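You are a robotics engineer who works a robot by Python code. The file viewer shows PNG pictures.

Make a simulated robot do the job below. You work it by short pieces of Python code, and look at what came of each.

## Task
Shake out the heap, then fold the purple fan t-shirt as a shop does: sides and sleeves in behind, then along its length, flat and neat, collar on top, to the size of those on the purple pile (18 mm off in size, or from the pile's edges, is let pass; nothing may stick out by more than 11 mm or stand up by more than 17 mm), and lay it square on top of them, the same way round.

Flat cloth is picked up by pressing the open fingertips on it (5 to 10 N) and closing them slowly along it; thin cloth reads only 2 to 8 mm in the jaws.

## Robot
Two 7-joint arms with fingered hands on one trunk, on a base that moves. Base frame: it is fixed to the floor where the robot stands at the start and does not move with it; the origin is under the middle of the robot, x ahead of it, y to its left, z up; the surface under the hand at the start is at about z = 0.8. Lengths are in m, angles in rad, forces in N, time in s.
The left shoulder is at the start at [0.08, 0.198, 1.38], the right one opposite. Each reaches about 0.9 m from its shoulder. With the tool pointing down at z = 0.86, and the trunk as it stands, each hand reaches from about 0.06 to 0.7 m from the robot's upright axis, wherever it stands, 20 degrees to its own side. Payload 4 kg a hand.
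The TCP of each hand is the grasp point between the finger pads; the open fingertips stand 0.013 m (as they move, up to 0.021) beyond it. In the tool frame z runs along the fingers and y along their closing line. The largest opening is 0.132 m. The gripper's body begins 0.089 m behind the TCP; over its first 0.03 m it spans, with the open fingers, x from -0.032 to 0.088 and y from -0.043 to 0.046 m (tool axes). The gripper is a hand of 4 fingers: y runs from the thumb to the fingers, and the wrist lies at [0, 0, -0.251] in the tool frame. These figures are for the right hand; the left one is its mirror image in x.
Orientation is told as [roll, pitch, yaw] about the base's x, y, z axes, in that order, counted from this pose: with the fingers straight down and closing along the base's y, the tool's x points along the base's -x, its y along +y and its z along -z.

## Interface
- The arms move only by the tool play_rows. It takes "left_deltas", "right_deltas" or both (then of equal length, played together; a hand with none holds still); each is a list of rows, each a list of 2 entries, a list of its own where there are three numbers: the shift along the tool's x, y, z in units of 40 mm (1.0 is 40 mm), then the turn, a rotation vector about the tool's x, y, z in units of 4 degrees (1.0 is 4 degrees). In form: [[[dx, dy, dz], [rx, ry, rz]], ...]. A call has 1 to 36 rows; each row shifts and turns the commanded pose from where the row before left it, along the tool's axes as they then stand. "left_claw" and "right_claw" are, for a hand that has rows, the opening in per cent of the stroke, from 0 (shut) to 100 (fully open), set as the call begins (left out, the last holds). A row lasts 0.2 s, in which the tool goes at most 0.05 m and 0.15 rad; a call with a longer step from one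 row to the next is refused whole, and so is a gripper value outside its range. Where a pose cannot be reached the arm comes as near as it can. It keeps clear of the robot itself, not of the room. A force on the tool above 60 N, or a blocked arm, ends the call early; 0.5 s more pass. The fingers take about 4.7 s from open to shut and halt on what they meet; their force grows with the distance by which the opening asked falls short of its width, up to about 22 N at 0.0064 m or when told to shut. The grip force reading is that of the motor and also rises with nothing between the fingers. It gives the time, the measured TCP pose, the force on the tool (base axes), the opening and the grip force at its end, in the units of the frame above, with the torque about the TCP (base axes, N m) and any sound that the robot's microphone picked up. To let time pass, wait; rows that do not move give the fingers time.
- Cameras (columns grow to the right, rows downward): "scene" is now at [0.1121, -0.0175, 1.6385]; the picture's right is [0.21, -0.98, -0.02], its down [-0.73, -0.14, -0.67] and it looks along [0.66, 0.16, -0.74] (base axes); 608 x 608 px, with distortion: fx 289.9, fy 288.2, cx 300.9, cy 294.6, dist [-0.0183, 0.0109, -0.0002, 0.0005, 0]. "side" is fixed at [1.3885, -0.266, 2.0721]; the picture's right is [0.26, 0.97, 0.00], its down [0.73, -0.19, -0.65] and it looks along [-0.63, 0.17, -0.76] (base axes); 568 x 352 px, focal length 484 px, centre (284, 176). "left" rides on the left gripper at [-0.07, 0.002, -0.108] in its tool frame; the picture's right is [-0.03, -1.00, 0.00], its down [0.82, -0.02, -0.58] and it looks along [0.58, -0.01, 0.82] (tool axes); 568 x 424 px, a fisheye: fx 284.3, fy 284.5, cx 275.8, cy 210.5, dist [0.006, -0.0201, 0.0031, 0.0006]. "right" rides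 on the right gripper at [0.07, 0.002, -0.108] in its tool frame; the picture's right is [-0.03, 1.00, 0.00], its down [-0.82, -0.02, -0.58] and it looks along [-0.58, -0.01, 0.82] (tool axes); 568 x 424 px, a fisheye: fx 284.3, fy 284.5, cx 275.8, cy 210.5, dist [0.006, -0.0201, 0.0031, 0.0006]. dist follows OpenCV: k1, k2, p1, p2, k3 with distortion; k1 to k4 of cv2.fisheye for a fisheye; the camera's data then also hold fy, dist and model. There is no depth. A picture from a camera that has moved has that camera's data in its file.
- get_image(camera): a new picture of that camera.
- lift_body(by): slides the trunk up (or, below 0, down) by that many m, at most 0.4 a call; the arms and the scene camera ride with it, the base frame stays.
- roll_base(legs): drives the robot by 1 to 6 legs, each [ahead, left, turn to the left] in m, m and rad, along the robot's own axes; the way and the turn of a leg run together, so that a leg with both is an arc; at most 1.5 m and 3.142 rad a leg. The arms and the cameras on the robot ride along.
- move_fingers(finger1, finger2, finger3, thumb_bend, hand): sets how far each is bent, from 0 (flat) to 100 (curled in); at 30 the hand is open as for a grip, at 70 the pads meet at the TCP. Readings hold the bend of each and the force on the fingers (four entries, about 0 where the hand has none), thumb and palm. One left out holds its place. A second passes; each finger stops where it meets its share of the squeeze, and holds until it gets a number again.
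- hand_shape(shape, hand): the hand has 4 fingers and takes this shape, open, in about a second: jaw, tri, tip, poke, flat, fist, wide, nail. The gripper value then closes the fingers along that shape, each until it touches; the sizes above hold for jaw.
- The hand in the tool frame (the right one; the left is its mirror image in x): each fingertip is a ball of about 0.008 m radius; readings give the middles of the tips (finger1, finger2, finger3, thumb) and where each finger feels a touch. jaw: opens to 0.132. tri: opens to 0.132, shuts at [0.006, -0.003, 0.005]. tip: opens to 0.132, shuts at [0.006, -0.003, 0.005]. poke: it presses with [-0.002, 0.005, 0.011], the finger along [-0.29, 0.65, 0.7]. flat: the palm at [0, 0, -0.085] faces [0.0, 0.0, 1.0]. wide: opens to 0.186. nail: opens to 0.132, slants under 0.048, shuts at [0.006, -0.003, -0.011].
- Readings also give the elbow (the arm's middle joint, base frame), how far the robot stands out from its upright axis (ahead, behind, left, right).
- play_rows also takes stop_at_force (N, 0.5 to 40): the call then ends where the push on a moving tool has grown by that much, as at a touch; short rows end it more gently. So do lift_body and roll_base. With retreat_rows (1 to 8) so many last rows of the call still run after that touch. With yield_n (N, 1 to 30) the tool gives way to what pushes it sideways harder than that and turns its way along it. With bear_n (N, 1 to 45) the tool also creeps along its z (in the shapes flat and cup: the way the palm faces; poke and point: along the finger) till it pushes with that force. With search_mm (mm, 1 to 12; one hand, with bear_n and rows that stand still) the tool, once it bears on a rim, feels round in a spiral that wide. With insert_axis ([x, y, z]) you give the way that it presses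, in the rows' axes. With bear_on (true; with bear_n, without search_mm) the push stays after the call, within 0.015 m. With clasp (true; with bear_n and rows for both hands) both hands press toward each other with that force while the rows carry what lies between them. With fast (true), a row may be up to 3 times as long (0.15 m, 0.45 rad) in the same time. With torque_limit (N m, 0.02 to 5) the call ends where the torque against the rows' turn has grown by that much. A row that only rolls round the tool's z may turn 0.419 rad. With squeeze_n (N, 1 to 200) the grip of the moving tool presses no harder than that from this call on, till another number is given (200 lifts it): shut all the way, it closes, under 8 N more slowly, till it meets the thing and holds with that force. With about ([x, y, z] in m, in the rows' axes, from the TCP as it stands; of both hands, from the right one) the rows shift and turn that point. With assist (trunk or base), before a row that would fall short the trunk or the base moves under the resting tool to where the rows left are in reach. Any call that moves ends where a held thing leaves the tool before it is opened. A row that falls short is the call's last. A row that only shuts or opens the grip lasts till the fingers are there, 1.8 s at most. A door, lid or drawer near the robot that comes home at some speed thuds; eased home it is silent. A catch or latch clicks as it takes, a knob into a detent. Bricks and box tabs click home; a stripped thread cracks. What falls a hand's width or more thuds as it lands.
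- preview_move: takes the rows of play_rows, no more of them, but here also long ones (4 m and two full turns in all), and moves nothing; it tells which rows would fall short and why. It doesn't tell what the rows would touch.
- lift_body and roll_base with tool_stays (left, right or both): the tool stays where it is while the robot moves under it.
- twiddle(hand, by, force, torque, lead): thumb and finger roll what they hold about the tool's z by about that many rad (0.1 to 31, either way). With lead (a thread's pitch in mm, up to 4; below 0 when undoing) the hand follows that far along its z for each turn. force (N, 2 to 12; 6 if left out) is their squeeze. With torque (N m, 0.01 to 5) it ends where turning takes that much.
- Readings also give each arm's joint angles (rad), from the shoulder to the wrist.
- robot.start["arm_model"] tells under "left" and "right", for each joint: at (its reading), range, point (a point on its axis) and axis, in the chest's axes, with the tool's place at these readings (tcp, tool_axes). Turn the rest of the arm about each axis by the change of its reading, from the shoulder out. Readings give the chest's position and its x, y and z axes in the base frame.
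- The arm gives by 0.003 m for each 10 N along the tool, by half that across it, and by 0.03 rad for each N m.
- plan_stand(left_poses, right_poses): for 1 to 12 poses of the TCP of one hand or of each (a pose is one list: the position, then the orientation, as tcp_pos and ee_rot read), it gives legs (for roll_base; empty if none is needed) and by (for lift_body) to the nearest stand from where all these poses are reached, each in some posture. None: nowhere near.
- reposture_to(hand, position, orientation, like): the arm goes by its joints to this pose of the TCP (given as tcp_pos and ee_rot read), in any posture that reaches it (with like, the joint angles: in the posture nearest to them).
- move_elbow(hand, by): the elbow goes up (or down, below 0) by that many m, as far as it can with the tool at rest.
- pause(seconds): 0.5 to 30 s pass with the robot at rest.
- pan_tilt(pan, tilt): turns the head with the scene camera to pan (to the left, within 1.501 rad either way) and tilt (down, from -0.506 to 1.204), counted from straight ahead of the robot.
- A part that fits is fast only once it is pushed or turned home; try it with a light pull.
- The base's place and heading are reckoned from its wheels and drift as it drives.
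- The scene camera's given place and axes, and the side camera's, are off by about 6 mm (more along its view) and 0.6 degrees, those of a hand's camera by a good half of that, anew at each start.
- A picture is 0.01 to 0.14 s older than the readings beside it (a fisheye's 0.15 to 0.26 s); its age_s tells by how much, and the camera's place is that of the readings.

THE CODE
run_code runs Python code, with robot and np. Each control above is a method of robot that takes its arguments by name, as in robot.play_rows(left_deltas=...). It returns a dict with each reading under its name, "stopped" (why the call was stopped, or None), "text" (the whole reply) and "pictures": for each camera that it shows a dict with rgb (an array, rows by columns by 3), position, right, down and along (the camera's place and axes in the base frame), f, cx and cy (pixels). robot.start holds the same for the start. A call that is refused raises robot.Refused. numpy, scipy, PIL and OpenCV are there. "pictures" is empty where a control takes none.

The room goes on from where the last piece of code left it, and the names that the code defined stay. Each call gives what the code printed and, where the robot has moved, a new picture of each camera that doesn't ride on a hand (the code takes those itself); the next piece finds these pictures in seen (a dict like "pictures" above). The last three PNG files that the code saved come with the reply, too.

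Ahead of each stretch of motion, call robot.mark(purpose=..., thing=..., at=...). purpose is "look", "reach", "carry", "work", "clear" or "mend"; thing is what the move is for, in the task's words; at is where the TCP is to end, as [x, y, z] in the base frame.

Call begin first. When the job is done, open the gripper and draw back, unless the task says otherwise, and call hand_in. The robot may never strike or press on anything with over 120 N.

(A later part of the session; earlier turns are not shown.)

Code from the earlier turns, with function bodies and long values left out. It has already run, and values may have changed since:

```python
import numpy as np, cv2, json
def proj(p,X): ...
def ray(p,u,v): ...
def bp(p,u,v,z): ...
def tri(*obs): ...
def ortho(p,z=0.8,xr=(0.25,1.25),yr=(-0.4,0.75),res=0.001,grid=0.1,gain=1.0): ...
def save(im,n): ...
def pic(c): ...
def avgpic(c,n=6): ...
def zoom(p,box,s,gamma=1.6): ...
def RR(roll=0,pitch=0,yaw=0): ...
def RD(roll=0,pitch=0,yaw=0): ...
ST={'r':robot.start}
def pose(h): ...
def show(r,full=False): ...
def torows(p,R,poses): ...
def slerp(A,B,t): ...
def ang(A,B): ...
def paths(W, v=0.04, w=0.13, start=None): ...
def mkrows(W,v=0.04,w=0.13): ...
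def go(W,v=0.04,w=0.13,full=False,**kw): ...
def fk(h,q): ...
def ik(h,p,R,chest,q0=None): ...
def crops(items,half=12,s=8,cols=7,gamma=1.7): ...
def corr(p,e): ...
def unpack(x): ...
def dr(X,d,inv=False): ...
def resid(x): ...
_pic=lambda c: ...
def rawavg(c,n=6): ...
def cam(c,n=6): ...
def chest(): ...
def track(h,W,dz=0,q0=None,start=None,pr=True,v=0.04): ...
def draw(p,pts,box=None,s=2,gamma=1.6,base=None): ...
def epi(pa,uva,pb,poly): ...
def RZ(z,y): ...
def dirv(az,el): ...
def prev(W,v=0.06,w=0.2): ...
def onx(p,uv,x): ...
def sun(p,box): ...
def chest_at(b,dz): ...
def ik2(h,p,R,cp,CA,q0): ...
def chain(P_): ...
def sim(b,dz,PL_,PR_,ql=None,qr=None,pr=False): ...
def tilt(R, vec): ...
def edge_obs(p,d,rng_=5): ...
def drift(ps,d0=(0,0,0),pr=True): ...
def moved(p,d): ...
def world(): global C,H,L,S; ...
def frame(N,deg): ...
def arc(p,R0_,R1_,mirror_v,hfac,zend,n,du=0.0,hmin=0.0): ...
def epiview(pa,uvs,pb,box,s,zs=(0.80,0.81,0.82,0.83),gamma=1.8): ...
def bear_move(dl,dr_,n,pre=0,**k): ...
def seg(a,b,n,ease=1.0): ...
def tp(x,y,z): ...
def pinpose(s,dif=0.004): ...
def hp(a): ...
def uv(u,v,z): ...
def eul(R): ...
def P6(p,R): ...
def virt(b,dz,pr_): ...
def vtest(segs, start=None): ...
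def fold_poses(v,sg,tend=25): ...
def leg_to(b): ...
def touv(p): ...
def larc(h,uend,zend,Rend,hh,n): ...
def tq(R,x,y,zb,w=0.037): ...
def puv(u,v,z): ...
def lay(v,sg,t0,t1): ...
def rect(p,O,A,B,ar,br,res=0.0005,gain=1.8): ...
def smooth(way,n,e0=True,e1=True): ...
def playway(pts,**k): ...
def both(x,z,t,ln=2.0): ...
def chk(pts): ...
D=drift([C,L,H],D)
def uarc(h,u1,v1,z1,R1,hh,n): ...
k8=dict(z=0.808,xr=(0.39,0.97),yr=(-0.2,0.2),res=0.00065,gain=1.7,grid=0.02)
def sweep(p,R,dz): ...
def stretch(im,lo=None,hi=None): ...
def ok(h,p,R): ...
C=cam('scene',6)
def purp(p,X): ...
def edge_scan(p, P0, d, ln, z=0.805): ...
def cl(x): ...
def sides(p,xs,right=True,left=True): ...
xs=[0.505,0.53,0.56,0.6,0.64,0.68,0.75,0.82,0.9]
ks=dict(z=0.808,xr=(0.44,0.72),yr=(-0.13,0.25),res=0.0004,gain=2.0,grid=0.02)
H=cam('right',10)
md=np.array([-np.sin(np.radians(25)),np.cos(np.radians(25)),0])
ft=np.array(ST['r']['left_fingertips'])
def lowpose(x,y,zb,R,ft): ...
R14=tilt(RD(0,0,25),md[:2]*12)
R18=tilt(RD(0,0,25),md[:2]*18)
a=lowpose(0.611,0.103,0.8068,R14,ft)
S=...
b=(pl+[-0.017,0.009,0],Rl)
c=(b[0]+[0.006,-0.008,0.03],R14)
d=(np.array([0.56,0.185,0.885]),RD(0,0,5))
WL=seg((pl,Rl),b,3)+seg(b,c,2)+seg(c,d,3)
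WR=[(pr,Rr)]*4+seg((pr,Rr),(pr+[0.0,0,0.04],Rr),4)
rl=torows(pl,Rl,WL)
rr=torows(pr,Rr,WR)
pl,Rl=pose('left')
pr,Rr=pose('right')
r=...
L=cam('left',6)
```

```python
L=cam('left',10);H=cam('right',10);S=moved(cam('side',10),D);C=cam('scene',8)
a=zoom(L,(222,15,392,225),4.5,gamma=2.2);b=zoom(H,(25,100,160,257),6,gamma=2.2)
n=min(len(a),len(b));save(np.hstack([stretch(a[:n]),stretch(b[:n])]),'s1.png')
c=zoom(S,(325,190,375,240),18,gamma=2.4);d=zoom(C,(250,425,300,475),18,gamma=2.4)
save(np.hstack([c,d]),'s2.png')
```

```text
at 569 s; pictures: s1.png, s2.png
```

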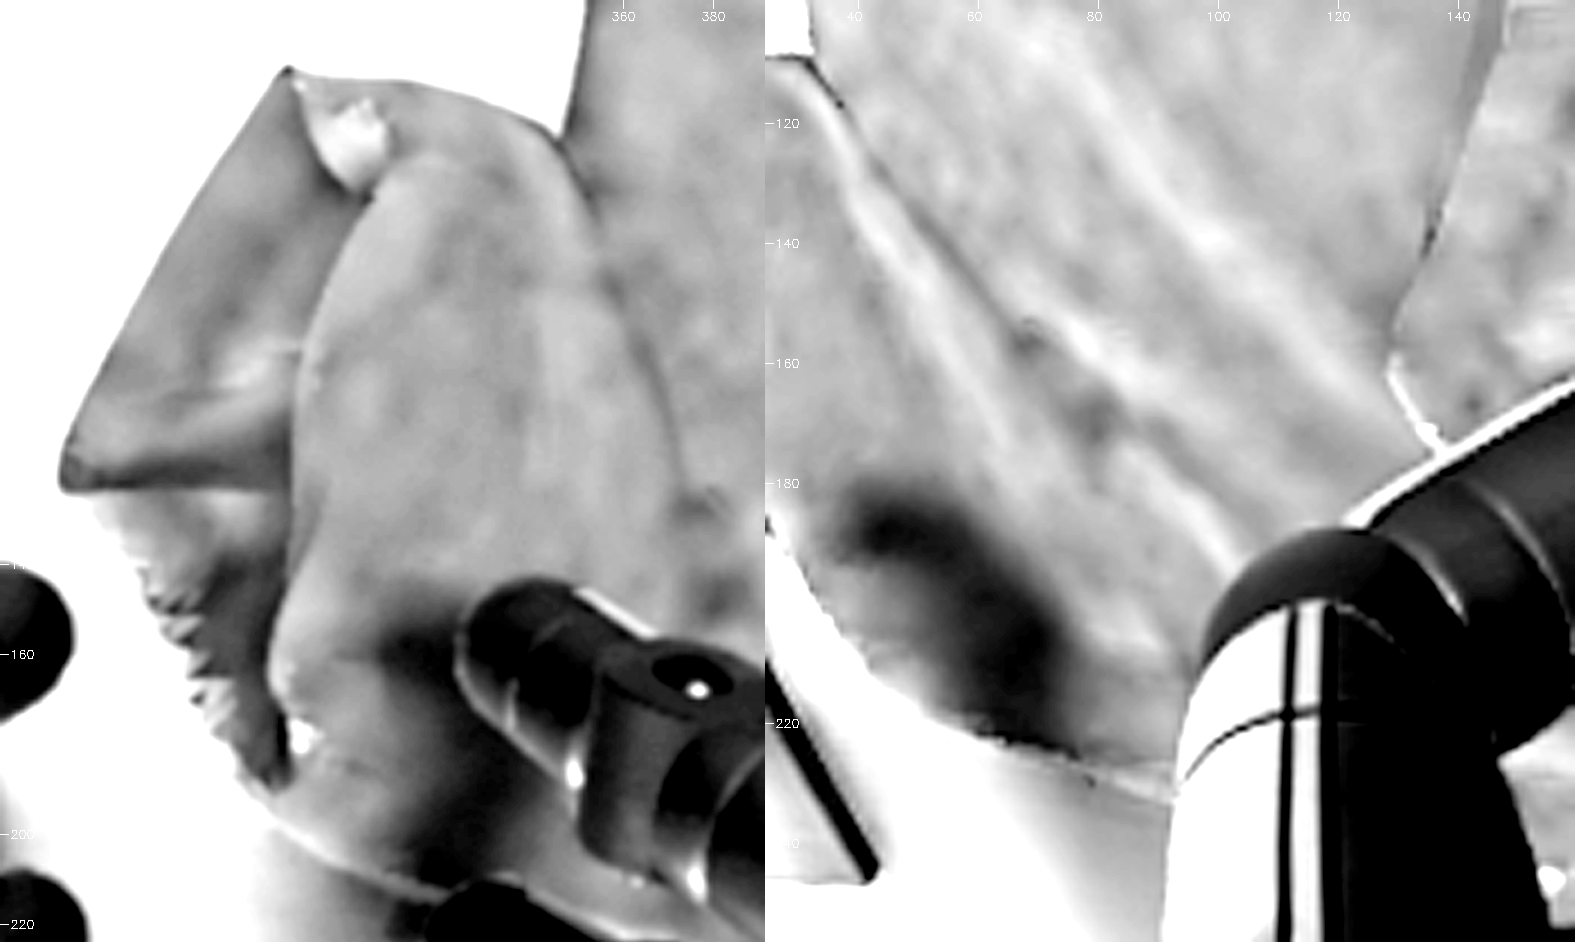

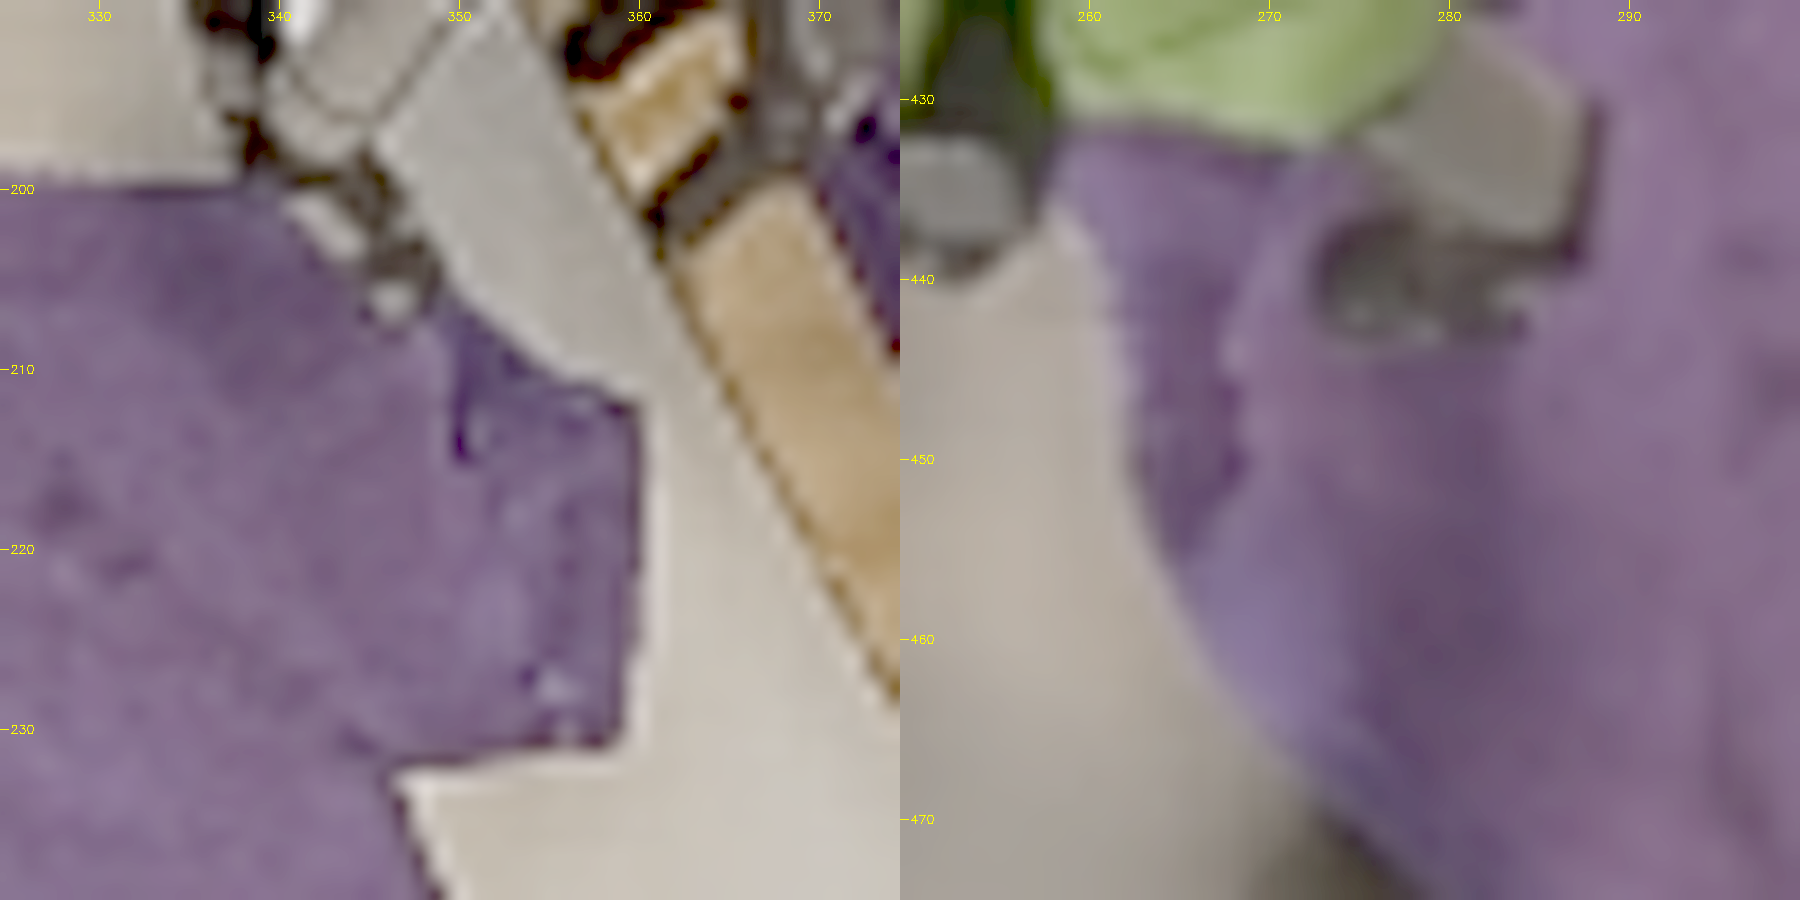

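```python
robot.mark(purpose='mend',thing='purple fan t-shirt: draw the left sleeve tip out',at=[0.563,0.166,0.818])
W={'left':[(np.array([0.562,0.167,0.848]),RD(0,0,90))]}
r=prev(W)
if 'every row' in r['text']:
    r=go(W,v=0.03,w=0.14)
    r=show(robot.move_fingers(finger1=62,thumb_bend=62,finger2=44,finger3=44,hand='left'))
    L=cam('left',6)
    p,R=pose('left');tips=[p+R@np.array(t) for t in r['left_fingertips']];print(np.round(tips,4))
    kk=dict(z=0.808,xr=(0.49,0.66),yr=(0.10,0.25),res=0.0002,gain=2.0,grid=0.01)
    save(np.hstack([draw(L,[np.array([t[0],t[1],0.806]) for t in tips],box=(150,60,420,290),s=3.7,gamma=2.3)[:850],ortho(L,**kk)[:850]]),'t1.png')
```

```text
8 rows: ['every row is in reach']
t 571.3 stopped None
  left [0.5612, 0.1671, 0.8479] [0.2, -0.2, 90.3] F [-0.6, -2.6, -1.4] w 0.034 g 0.1 ff [0.1, 0.0, 0.0, 0.0, 0.0, 0.0] q [-0.34, -0.744, 0.867, 1.787, 2.211, 2.456, -0.599]
  right [0.5896, -0.0668, 0.8875] [-0.2, 0.1, -178.1] F [-5.4, -7.8, 0.2] w 0.0358 g 0.0 ff [0.0, 0.0, 0.0, 0.0, 0.0, 0.0] q [-0.307, -0.92, 1.337, 1.492, 2.166, 2.464, -2.258]
t 572.2 stopped None
  left [0.5609, 0.167, 0.8477] [0.1, -0.2, 90.1] F [-0.4, -2.7, -1.5] w 0.0275 g 0.1 ff [0.1, 0.1, 0.0, 0.0, 0.0, 0.0] q [-0.342, -0.745, 0.866, 1.789, 2.213, 2.45, -0.599]
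  right [0.5895, -0.0668, 0.8875] [-0.2, 0.1, -178.1] F [-5.7, -7.9, 0.2] w 0.0358 g 0.0 ff [0.0, 0.1, 0.0, 0.0, 0.0, 0.0] q [-0.307, -0.92, 1.337, 1.491, 2.166, 2.464, -2.258]
[[0.5396 0.1847 0.8416]
 [0.5111 0.1496 0.841 ]
 [0.6108 0.1489 0.8419]
 [0.5823 0.1854 0.8425]]
at 572 s; pictures: scene, side, t1.png
```

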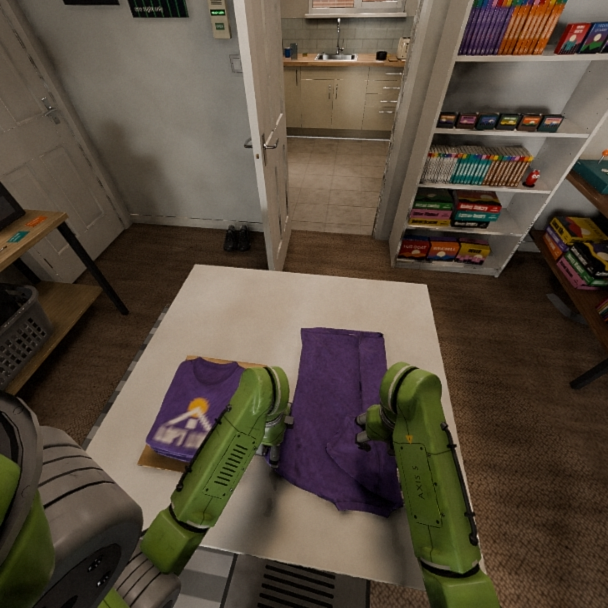

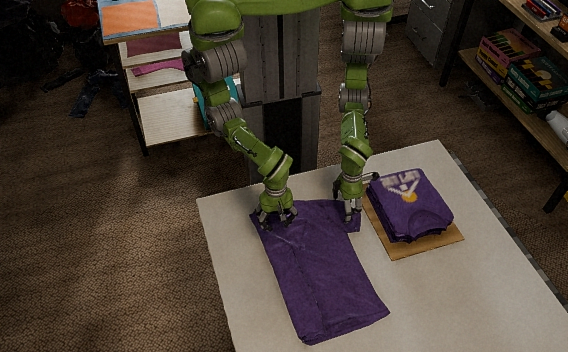

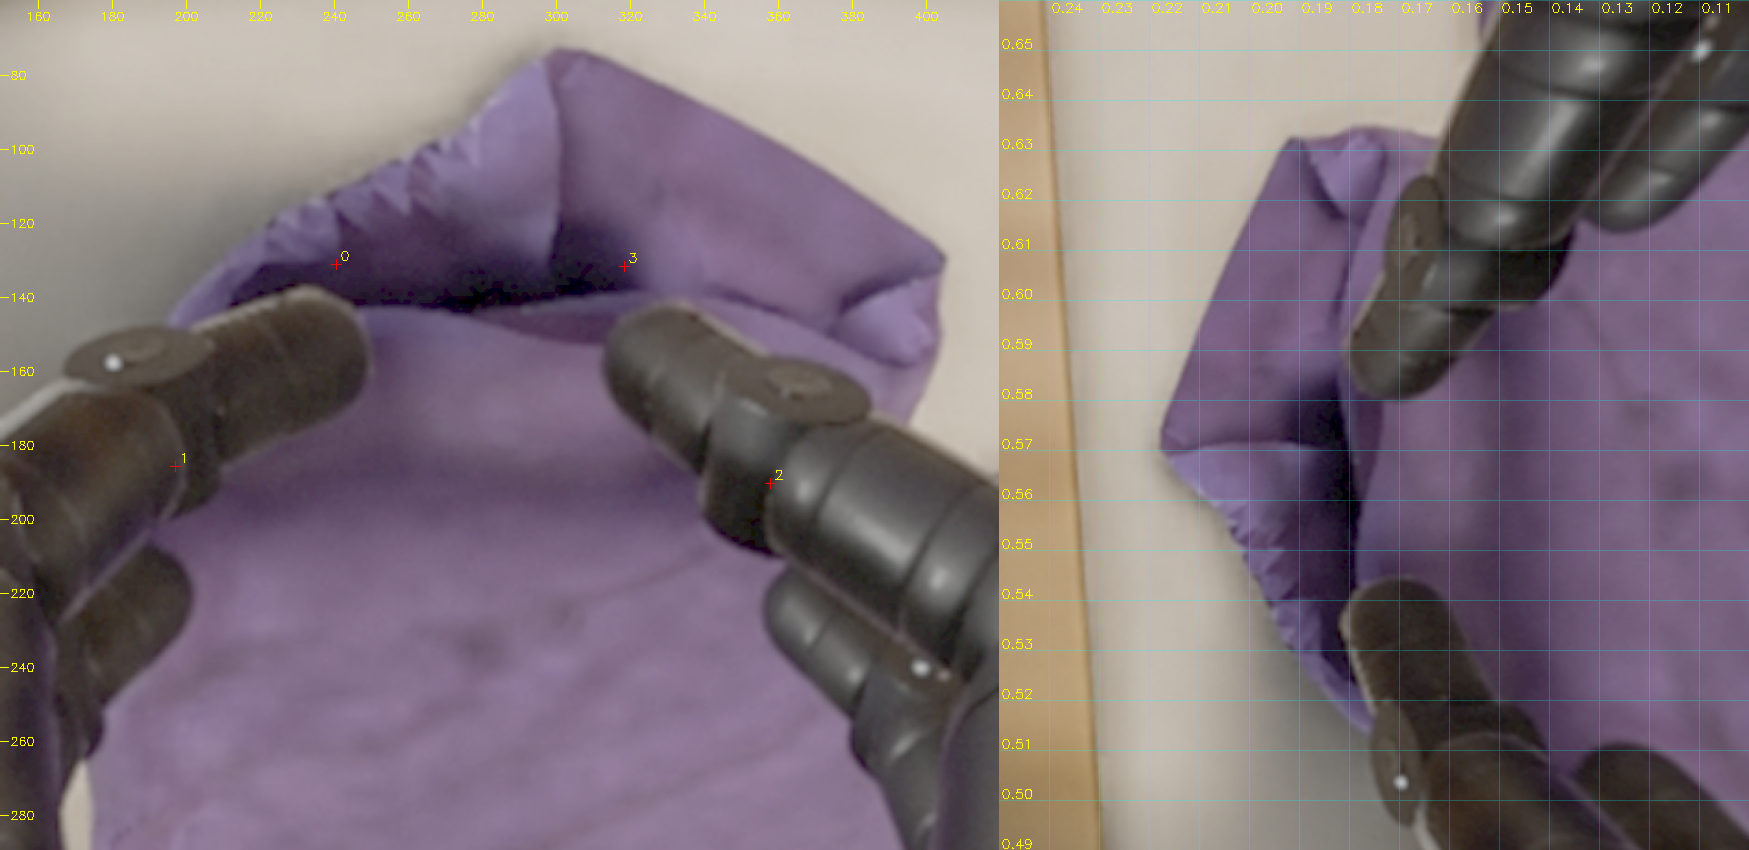

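```python
import PIL
acc=np.mean([robot.get_image(camera='left')['pictures']['left']['rgb'].astype(np.float32) for i in range(14)],0)
im=acc[95:185,190:400];im=cv2.resize(im,None,fx=9,fy=9,interpolation=cv2.INTER_CUBIC)
im=(255*np.clip(im/110,0,1)**(1/2.6)).astype(np.uint8)
save(im,'t2.png')
```

```text
at 572 s; pictures: t2.png
```

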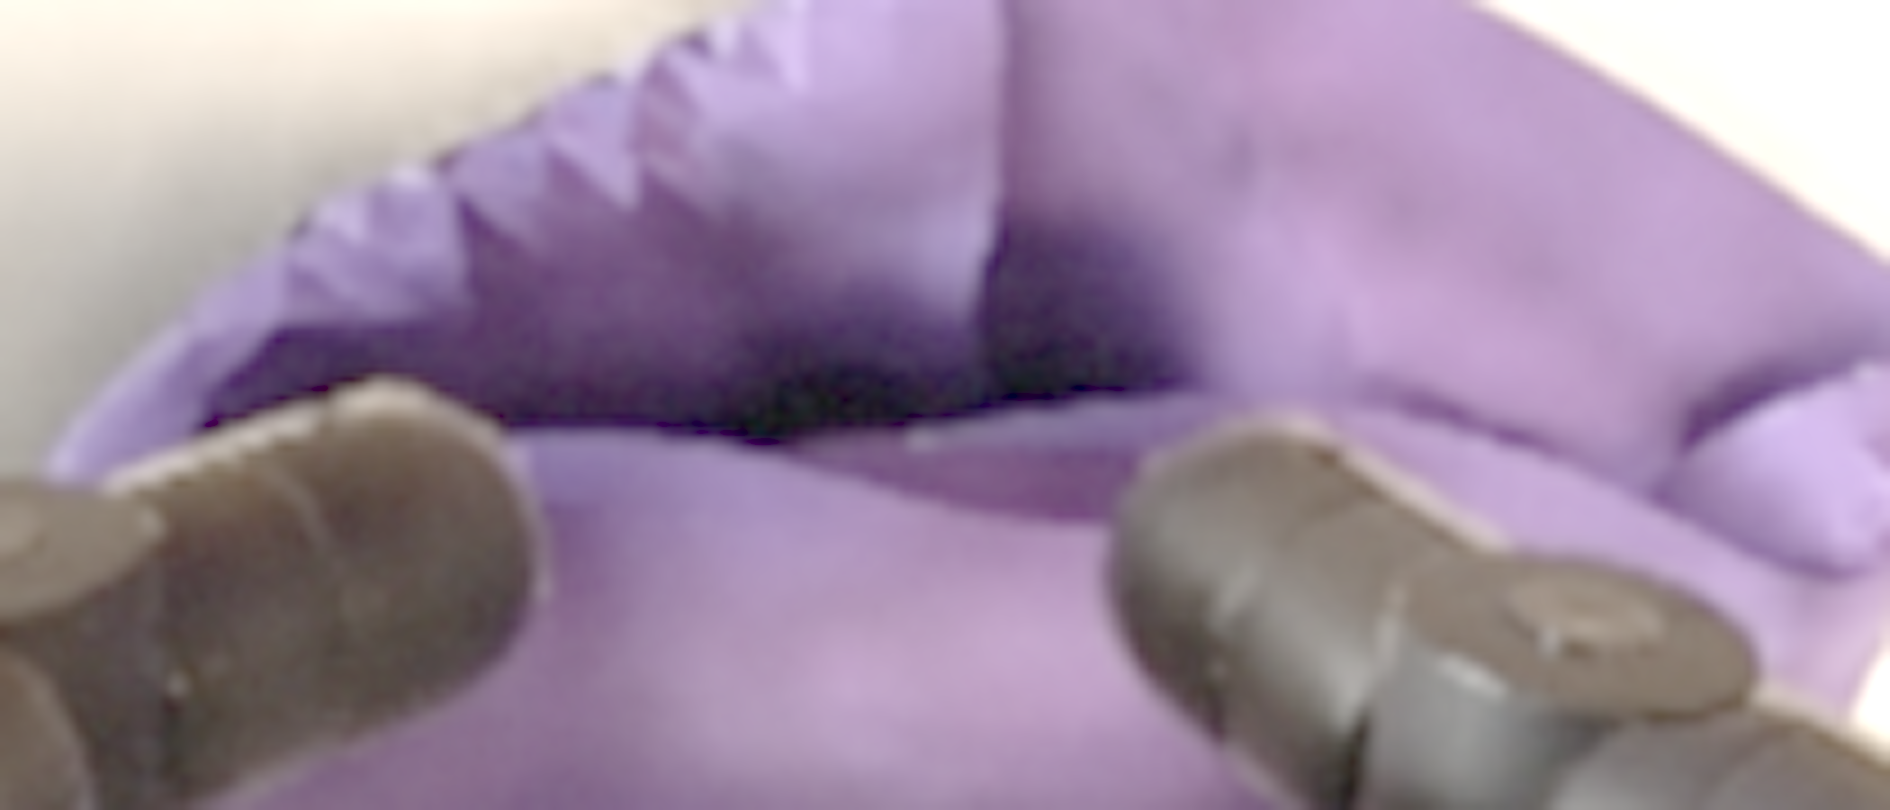

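```python
r=go({'left':[(np.array([0.564,0.1745,0.832]),RD(0,0,90)),(np.array([0.564,0.171,0.8182]),RD(0,0,90))]},v=0.007)
L0=cam('left',3)
r=show(robot.move_fingers(finger1=78,thumb_bend=78,hand='left'));print(r['left_fingertips'])
L=cam('left',2);L=cam('left',4)
save(np.hstack([zoom(L0,(160,50,420,270),3.6,gamma=2.5),zoom(L,(160,50,420,270),3.6,gamma=2.5)]),'t3.png')
```

```text
t 573.9 stopped None
  left [0.5639, 0.171, 0.8184] [0.1, -0.2, 90.1] F [0.6, -3.2, -0.2] w 0.0275 g 0.1 ff [0.0, 0.0, 0.0, 0.1, 0.0, 0.0] q [-0.326, -0.691, 0.756, 1.777, 2.302, 2.325, -0.527]
  right [0.5895, -0.0668, 0.8875] [-0.2, 0.1, -178.1] F [-6.1, -7.7, 0.4] w 0.0358 g 0.1 ff [0.0, 0.0, 0.0, 0.0, 0.1, 0.0] q [-0.307, -0.92, 1.337, 1.492, 2.166, 2.464, -2.258]
t 574.7 stopped None
  left [0.5637, 0.1711, 0.8184] [0.1, -0.2, 90.1] F [1.1, -2.8, -0.1] w 0.0 g 0.0 ff [0.0, 0.1, 0.0, 0.1, 0.1, 0.0] q [-0.325, -0.691, 0.756, 1.778, 2.302, 2.325, -0.527]
  right [0.5895, -0.0668, 0.8875] [-0.2, 0.1, -178.1] F [-6.1, -7.4, 0.5] w 0.0358 g 0.2 ff [0.0, 0.0, 0.0, 0.0, 0.1, 0.1] q [-0.307, -0.92, 1.337, 1.491, 2.166, 2.464, -2.258]
[[-0.0177, 0.0119, 0.0026], [0.0182, 0.0509, 0.0059], [0.018, -0.0518, 0.0059], [-0.0182, -0.003, 0.0021]]
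at 575 s; pictures: scene, side, t3.png
```

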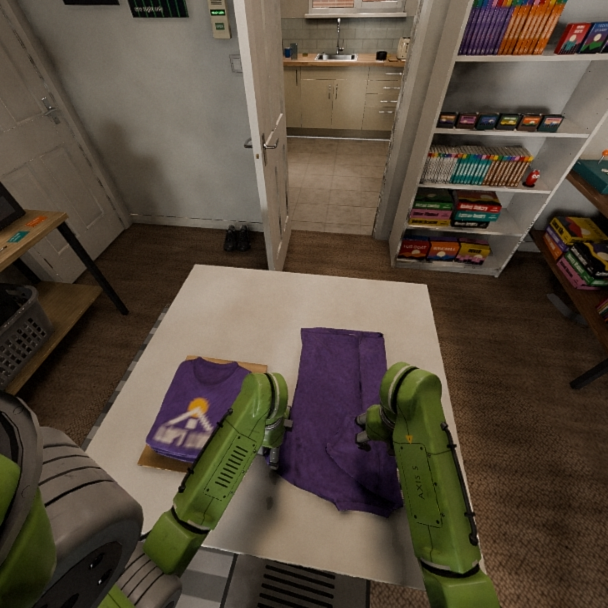

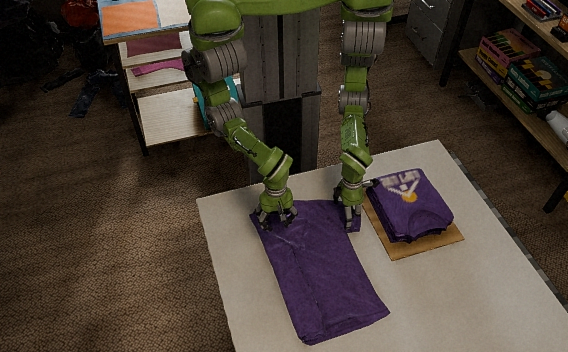

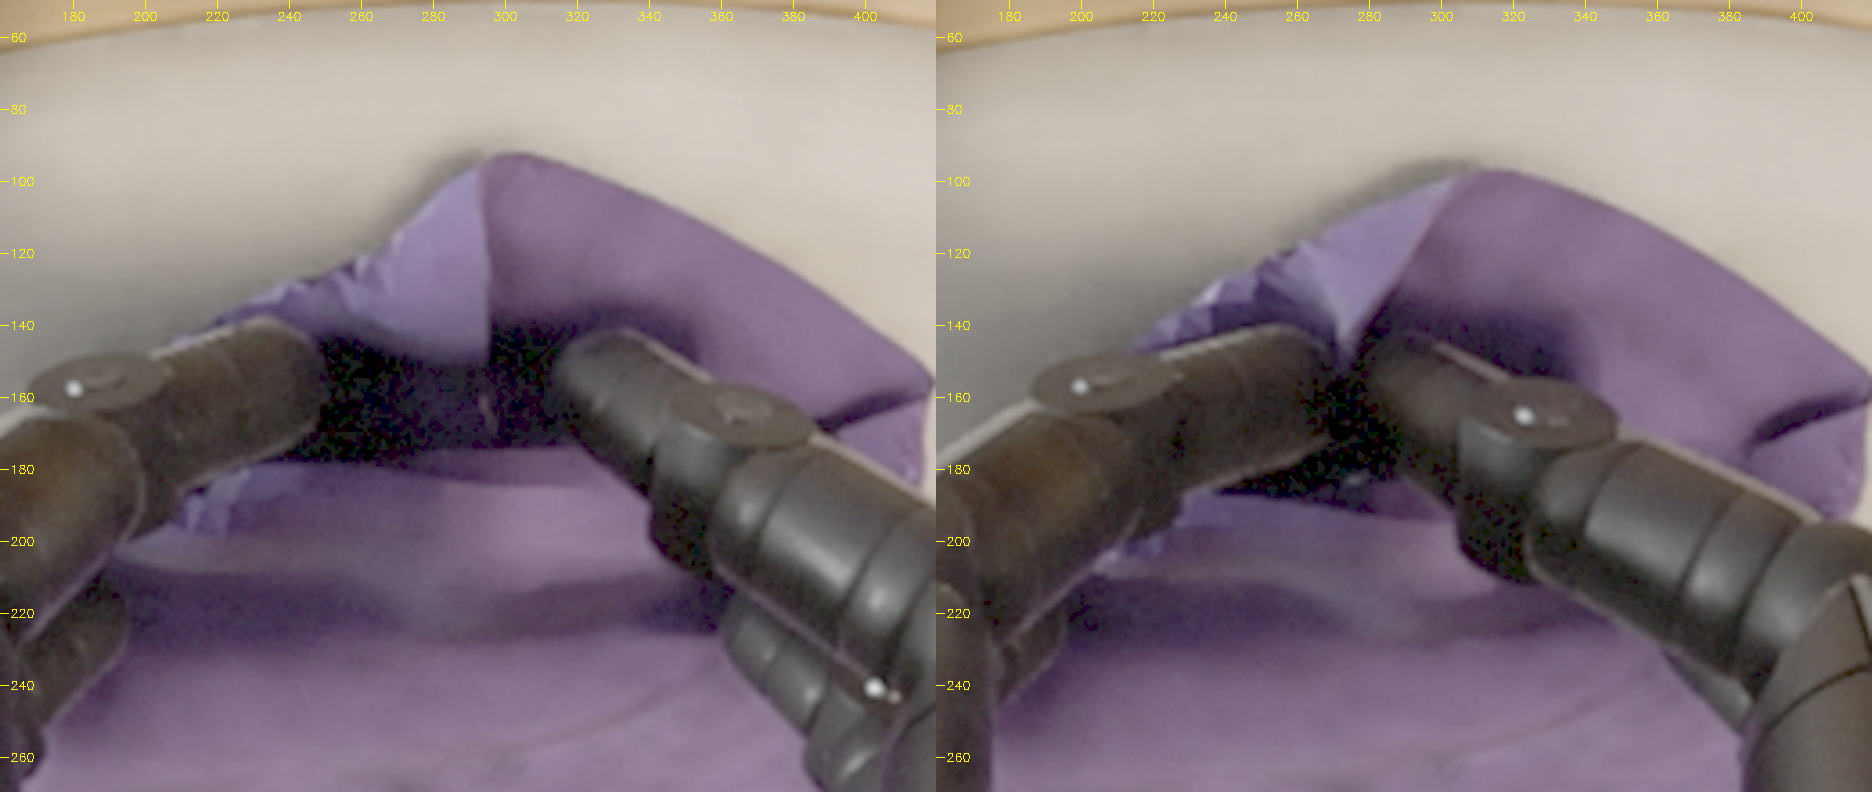

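```python
r=go({'left':[(np.array([0.560,0.181,0.832]),RD(0,0,90)),(np.array([0.546,0.203,0.834]),RD(0,0,90))]},v=0.006)
L=cam('left',2);L=cam('left',5);S=moved(cam('side',6),D);C=cam('scene',5);H=cam('right',4)
save(np.hstack([zoom(L,(130,50,450,330),3.2,gamma=2.5),zoom(S,(320,183,380,239),16,gamma=2.4)]),'t4.png')
save(zoom(H,(0,90,170,260),5,gamma=2.4),'t5.png')
```

```text
t 576.6 stopped None
  left [0.5468, 0.2031, 0.8334] [-0.1, 0.3, 90.1] F [-0.7, -4.5, -0.1] w 0.0 g 0.1 ff [0.1, 0.1, 0.1, 0.0, 0.0, 0.0] q [-0.201, -0.803, 0.798, 1.861, 2.297, 2.346, -0.663]
  right [0.5893, -0.0668, 0.8876] [-0.2, 0.1, -178.1] F [-5.5, -7.2, 0.3] w 0.0358 g 0.0 ff [0.1, 0.0, 0.0, 0.0, 0.0, 0.1] q [-0.307, -0.92, 1.337, 1.491, 2.166, 2.464, -2.258]
at 582 s; pictures: scene, side, t4.png, t5.png
```

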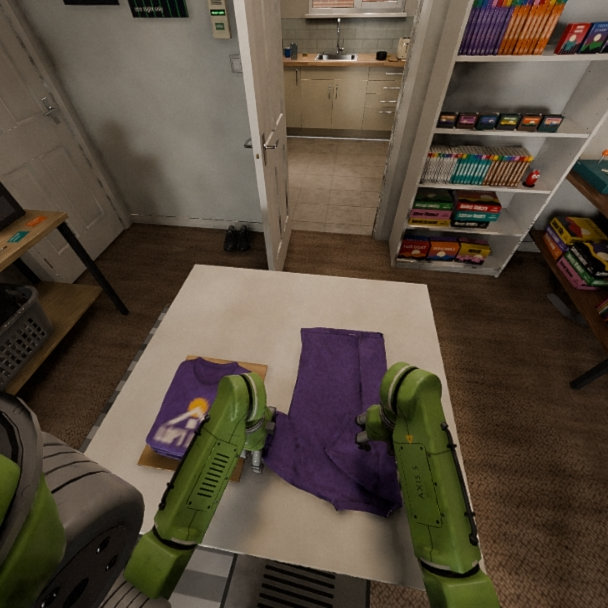

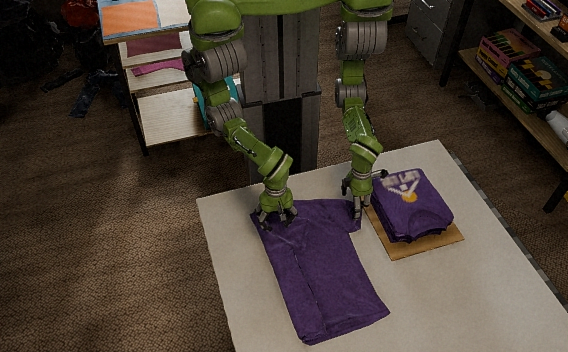

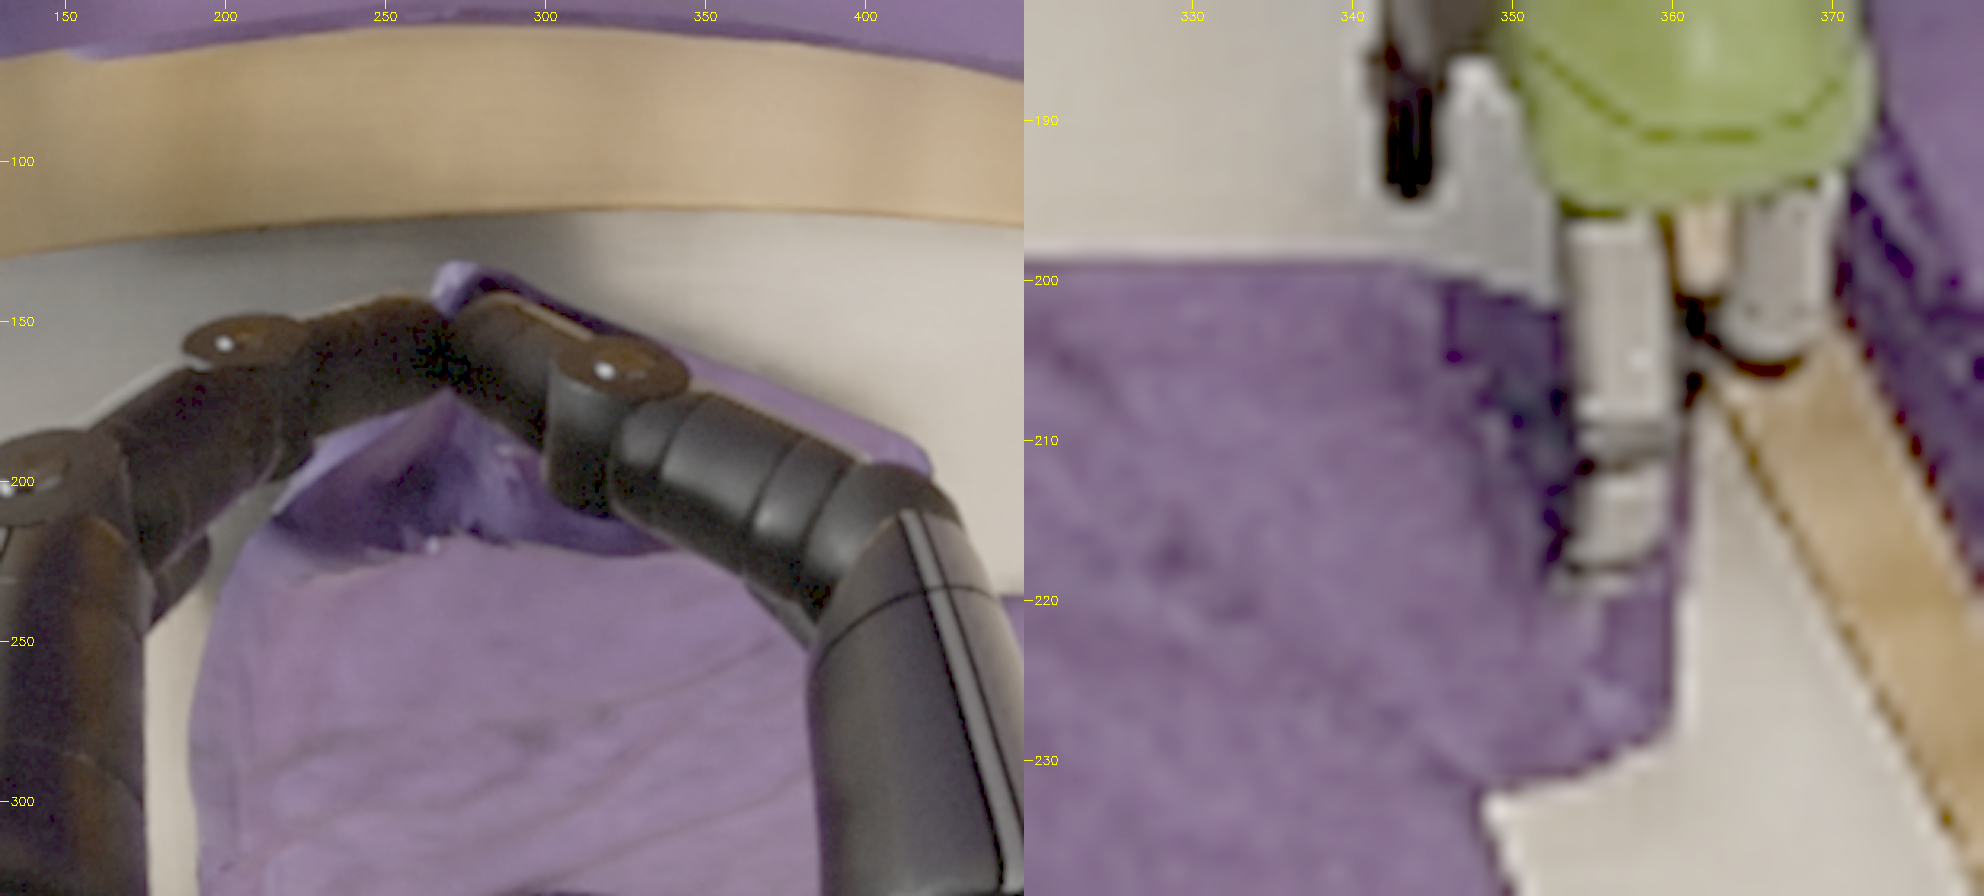

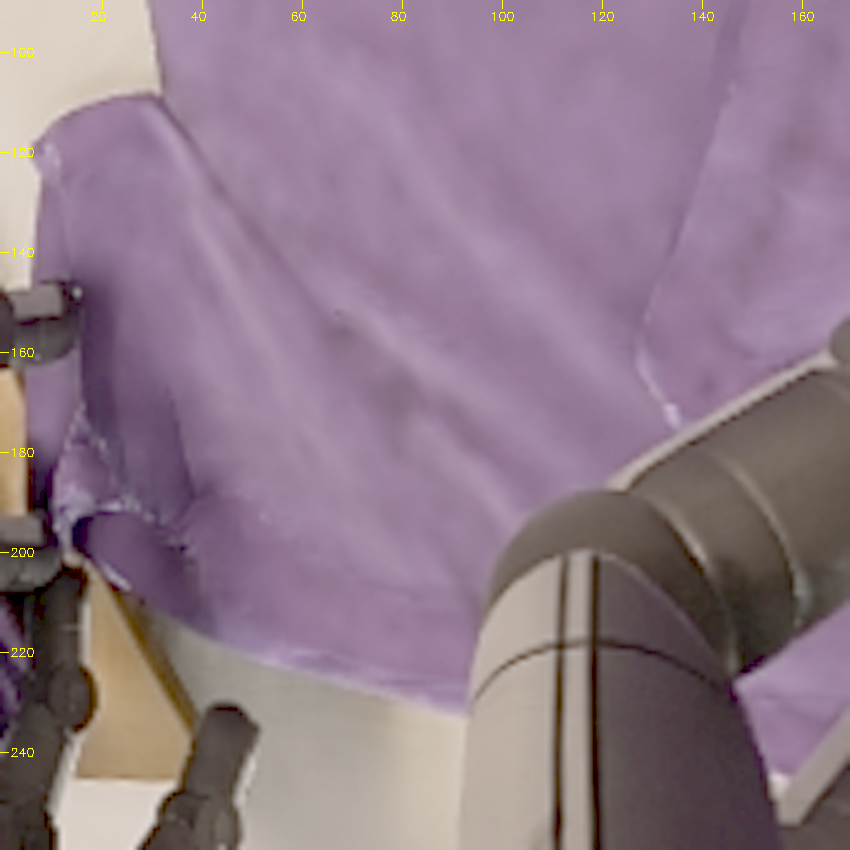

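```python
pl,Rl=pose('left');pr,Rr=pose('right')
def arcpts(p0,p1,hh,n,R0_,R1_,f0=0,f1=1):
    out=[]
    for k in range(1,n+1):
        t=f0+(f1-f0)*k/n;th=np.pi*t
        q=np.array(p0)+(np.array(p1)-np.array(p0))*(1-np.cos(th))/2;q[2]+=hh*np.sin(th)
        out.append((q,slerp(R0_,R1_,t)))
    return out
gR=(np.array([0.882,0.160,0.8165]),RD(0,0,197));eR=(np.array([0.897,0.02,0.826]),RD(0,0,174))
eL=(np.array([0.602,-0.121,0.83]),RD(0,0,100))
for base,dz in[((0.2523,0.0743,0),-0.1),((0.2523,0.14,0),-0.06),((0.265,0.15,0),0),((0.26,0.15,0),-0.05),((0.2523,0.17,0),-0.05)]:
    PR_=seg((pr,Rr),(gR[0]+[0,0,0.04],gR[1]),4)+[gR]+arcpts(gR[0],eR[0],0.06,8,gR[1],eR[1])
    PL_=[(pl,Rl)]*5+arcpts(pl,eL[0],0.11,8,Rl,eL[1],0,0.56)
    print(base,dz,vtest([(base,dz,PL_,PR_)]))
print(PL_[-1][0])
```

```text
(0.2523, 0.0743, 0) -0.1 ['left hand would fall short: row 7, 8, 9, 10, 11, 12, 13 (row 7: joint 2, 6 at its end (1 is at the shoulder); short by 0.01 m and 0.0 rad; no clear posture reaches the last pose from here; it does with the base']
(0.2523, 0.14, 0) -0.06 ['left hand would fall short: row 10, 11, 12, 13 (row 10: joint 3, 6 at its end (1 is at the shoulder); short by 0.028 m and 0.017 rad; no clear posture reaches the last pose from here; it does with the base -0.0']
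(0.265, 0.15, 0) 0 ['left hand would fall short: row 12, 13 (row 12: the arm would meet the other arm; short by 0.004 m and 0.0 rad; no clear posture reaches the last pose from here; it does with the base -0.071 m ahead and -0.071 ']
(0.26, 0.15, 0) -0.05 ['left hand would fall short: row 12, 13 (row 12: the arm would meet the other arm; short by 0.009 m and 0.0 rad; no clear posture reaches the last pose from here; it does with the base -0.071 m ahead and -0.071 ']
(0.2523, 0.17, 0) -0.05 ['left hand would fall short: row 12, 13 (row 12: the arm would meet the other arm; short by 0.024 m and 0.0 rad; no clear posture reaches the last pose from here; it does with the base -0.1 m ahead and 0.0 to th']
[0.5796 0.0107 0.9394]
at 587 s; pictures: scene, side
```

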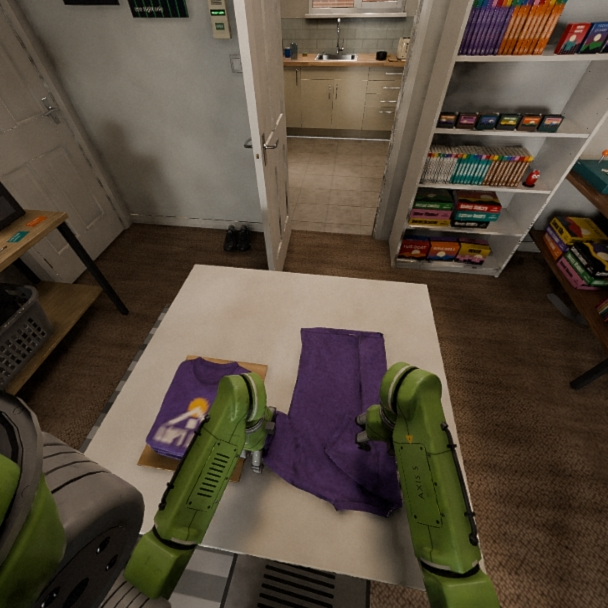

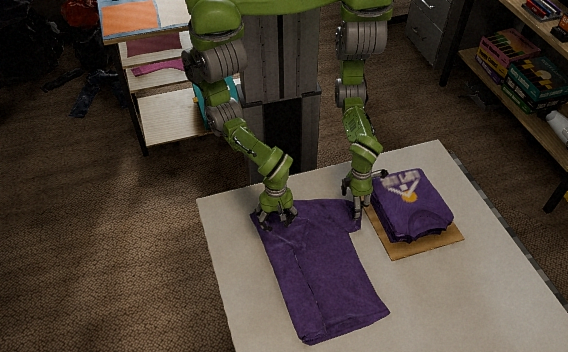

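```python
Rt=tilt(RD(0,0,90),[4,-22])
def lpath(n,f1,hh=0.10):
    o=arcpts(pl,eL[0],hh,n,Rl,Rl,0,f1)
    return [(q,slerp(Rl,Rt,min(1,(k+1)/n*f1/0.3))) for k,(q,_) in enumerate(o)]
for base,dz in[((0.2523,0.0743,0),-0.1),((0.2523,0.0743,0),-0.06),((0.2523,0.11,0),-0.04),((0.2523,0.14,0),-0.03),((0.265,0.15,0),0),((0.26,0.15,0),-0.05)]:
    PR_=seg((pr,Rr),(gR[0]+[0,0,0.04],gR[1]),4)+[gR]+arcpts(gR[0],eR[0],0.06,8,gR[1],eR[1])
    PL_=[(pl,Rl)]*5+lpath(8,0.58)
    print(base,dz,vtest([(base,dz,PL_,PR_)]))
    PL_=[(pl,Rl)]*2+lpath(10,1.0);PR_=[(np.array([0.62,-0.2,0.93]),Rr)]+[(np.array([0.60,-0.28,0.93]),Rr)]*11
    print('    left alone',vtest([(base,dz,PL_,PR_)]))
```

```text
(0.2523, 0.0743, 0) -0.1 ['every row is in reach']
    left alone ['right hand would fall short: row 1, 2, 3, 4, 5, 6, 7, 8, 9, 10, 11, 12 (row 1: joint 3, 6, 7 at its end (1 is at the shoulder); short by 0.073 m and 0.0 rad; the last pose is in reach with the trunk moved by 0.']
(0.2523, 0.0743, 0) -0.06 ['every row is in reach']
    left alone ['right hand would fall short: row 1, 2, 3, 4, 5, 6, 7, 8, 9, 10, 11, 12 (row 1: joint 3, 7 at its end (1 is at the shoulder); short by 0.03 m and 0.0 rad; the last pose is in reach with the trunk moved by 0.1 m;']
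(0.2523, 0.11, 0) -0.04 ['every row is in reach']
    left alone ["right hand would fall short: row 1, 2, 3, 4, 5, 6, 7, 8, 9, 10, 11, 12 (row 1: the arm would meet the robot's body; short by 0.064 m and 0.0 rad; the last pose is in reach with the trunk moved by 0.05 m; with a"]
(0.2523, 0.14, 0) -0.03 ['every row is in reach']
    left alone ['left hand would fall short: row 12 (row 12: the arm would meet the other arm; short by 0.02 m and 0.0 rad; the last pose is in reach with the trunk moved by -0.3 m; with assist the robot looks for a place from ', "right hand would fall short: row 1, 2, 3, 4, 5, 6, 7, 8, 9, 10, 11, 12 (row 1: the arm would meet the robot's body; short by 0.093 m and 0.0 rad; another posture of the arm reaches the last pose; with assist th"]
(0.265, 0.15, 0) 0 ['every row is in reach']
    left alone ['left hand would fall short: row 11 (row 11: the arm would meet the other arm; short by 0.006 m and 0.0 rad; the last pose is in reach with the trunk moved by -0.3 m; with assist the robot looks for a place from', "right hand would fall short: row 1, 2, 3, 4, 5, 6, 7, 8, 9, 10, 11, 12 (row 1: the arm would meet the robot's body; short by 0.101 m and 0.0 rad; another posture of the arm reaches the last pose; with assist th"]
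(0.26, 0.15, 0) -0.05 ['left hand would fall short: row 13 (row 13: the arm would meet the other arm; short by 0.014 m and 0.0 rad; the last pose is in reach with the trunk moved by 0.1 m; with assist the robot looks for a place from ']
    left alone ['left hand would fall short: row 12 (row 12: the arm would meet the other arm; short by 0.021 m and 0.0 rad; the last pose is in reach with the trunk moved by -0.25 m; with assist the robot looks for a place fro', "right hand would fall short: row 1, 2, 3, 4, 5, 6, 7, 8, 9, 10, 11, 12 (row 1: the arm would meet the robot's body; short by 0.109 m and 0.0 rad; the last pose is in reach with the trunk moved by 0.05 m; with a"]
at 593 s; pictures: scene, side
```

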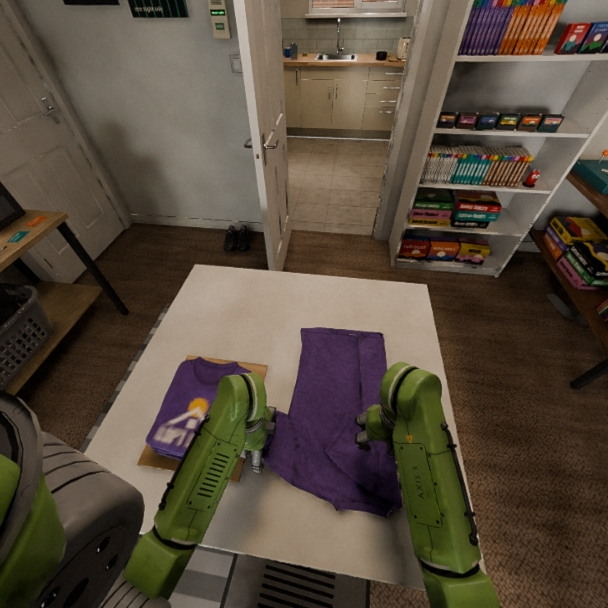

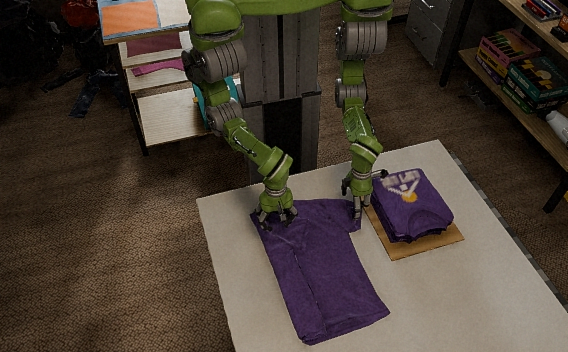

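```python
base=(0.2523,0.0743,0)
for dz in(0,-0.05):
    PR_=seg((pr,Rr),(gR[0]+[0,0,0.04],gR[1]),4)+[gR]+arcpts(gR[0],eR[0],0.06,8,gR[1],eR[1])
    PL_=[(pl,Rl)]*5+lpath(8,0.58)
    print(dz,vtest([(base,dz,PL_,PR_)]))
    full=lpath(14,1.0)
    for w in[(0.80,-0.22,0.90),(0.78,-0.28,0.90)]:
        PR2=PR_+seg(eR,(np.array(w),RD(0,0,120)),4)+[(np.array(w),RD(0,0,120))]*6
        PL2=PL_+[PL_[-1]]*4+full[8:]
        print('  ',w,vtest([(base,dz,PL2,PR2)]))
```

```text
0 ['right hand would fall short: row 4, 5, 6 (row 4: the arm is stretched; short by 0.008 m and 0.0 rad; another posture of the arm reaches the last pose; with assist the robot looks for a place from which the rows']
   (0.8, -0.22, 0.9) ['right hand would fall short: row 4, 5, 6 (row 4: the arm is stretched; short by 0.008 m and 0.0 rad; another posture of the arm reaches the last pose; with assist the robot looks for a place from which the rows']
   (0.78, -0.28, 0.9) ['right hand would fall short: row 4, 5, 6 (row 4: the arm is stretched; short by 0.008 m and 0.0 rad; another posture of the arm reaches the last pose; with assist the robot looks for a place from which the rows']
-0.05 ['right hand would fall short: row 5 (row 5: the arm is stretched; short by 0.011 m and 0.0 rad; another posture of the arm reaches the last pose; with assist the robot looks for a place from which the rows are i']
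   (0.8, -0.22, 0.9) ['right hand would fall short: row 5 (row 5: the arm is stretched; short by 0.011 m and 0.0 rad; another posture of the arm reaches the last pose; with assist the robot looks for a place from which the rows are i']
   (0.78, -0.28, 0.9) ['right hand would fall short: row 5 (row 5: the arm is stretched; short by 0.011 m and 0.0 rad; another posture of the arm reaches the last pose; with assist the robot looks for a place from which the rows are i']
at 593 s; pictures: scene, side
```

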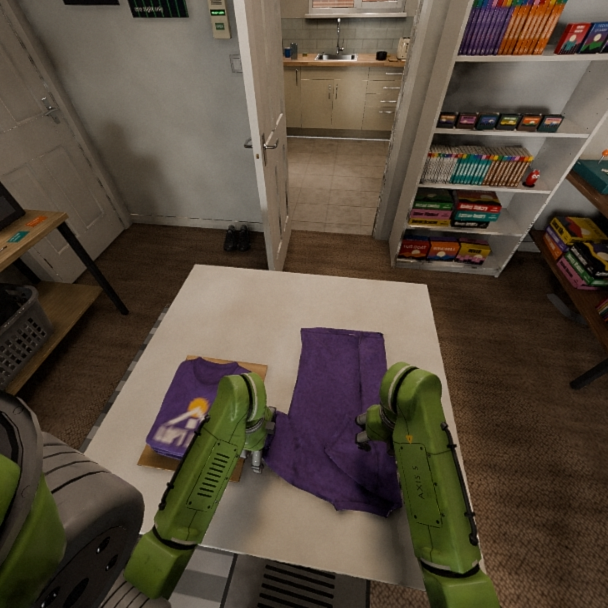

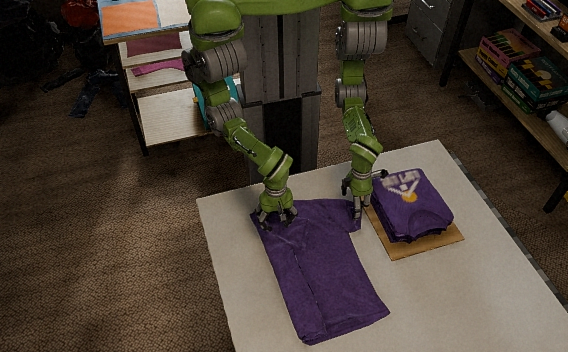

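```python
for base,dz in[((0.256,0.125,0),-0.04),((0.256,0.125,0),0)]:
    gR2=(gR[0]+[0.012,0.006,0],gR[1])
    PR_=seg((pr,Rr),(gR[0]+[0,0,0.04],gR[1]),4)+[gR2,gR]+arcpts(gR[0],eR[0],0.06,8,gR[1],eR[1])
    PL_=[(pl,Rl)]*6+lpath(8,0.57)
    full=lpath(14,1.0)
    for w in[(0.80,-0.22,0.90)]:
        PR2=PR_+seg(eR,(np.array(w),RD(0,0,120)),4)+[(np.array(w),RD(0,0,120))]*6
        PL2=PL_+[PL_[-1]]*4+full[8:]
        print(base,dz,w,vtest([(base,dz,PL2,PR2)]))
```

```text
(0.256, 0.125, 0) -0.04 (0.8, -0.22, 0.9) ['every row is in reach']
(0.256, 0.125, 0) 0 (0.8, -0.22, 0.9) ['right hand would fall short: row 5 (row 5: the arm is stretched; short by 0.016 m and 0.0 rad; another posture of the arm reaches the last pose; with assist the robot looks for a place from which the rows are i']
at 593 s; pictures: scene, side
```

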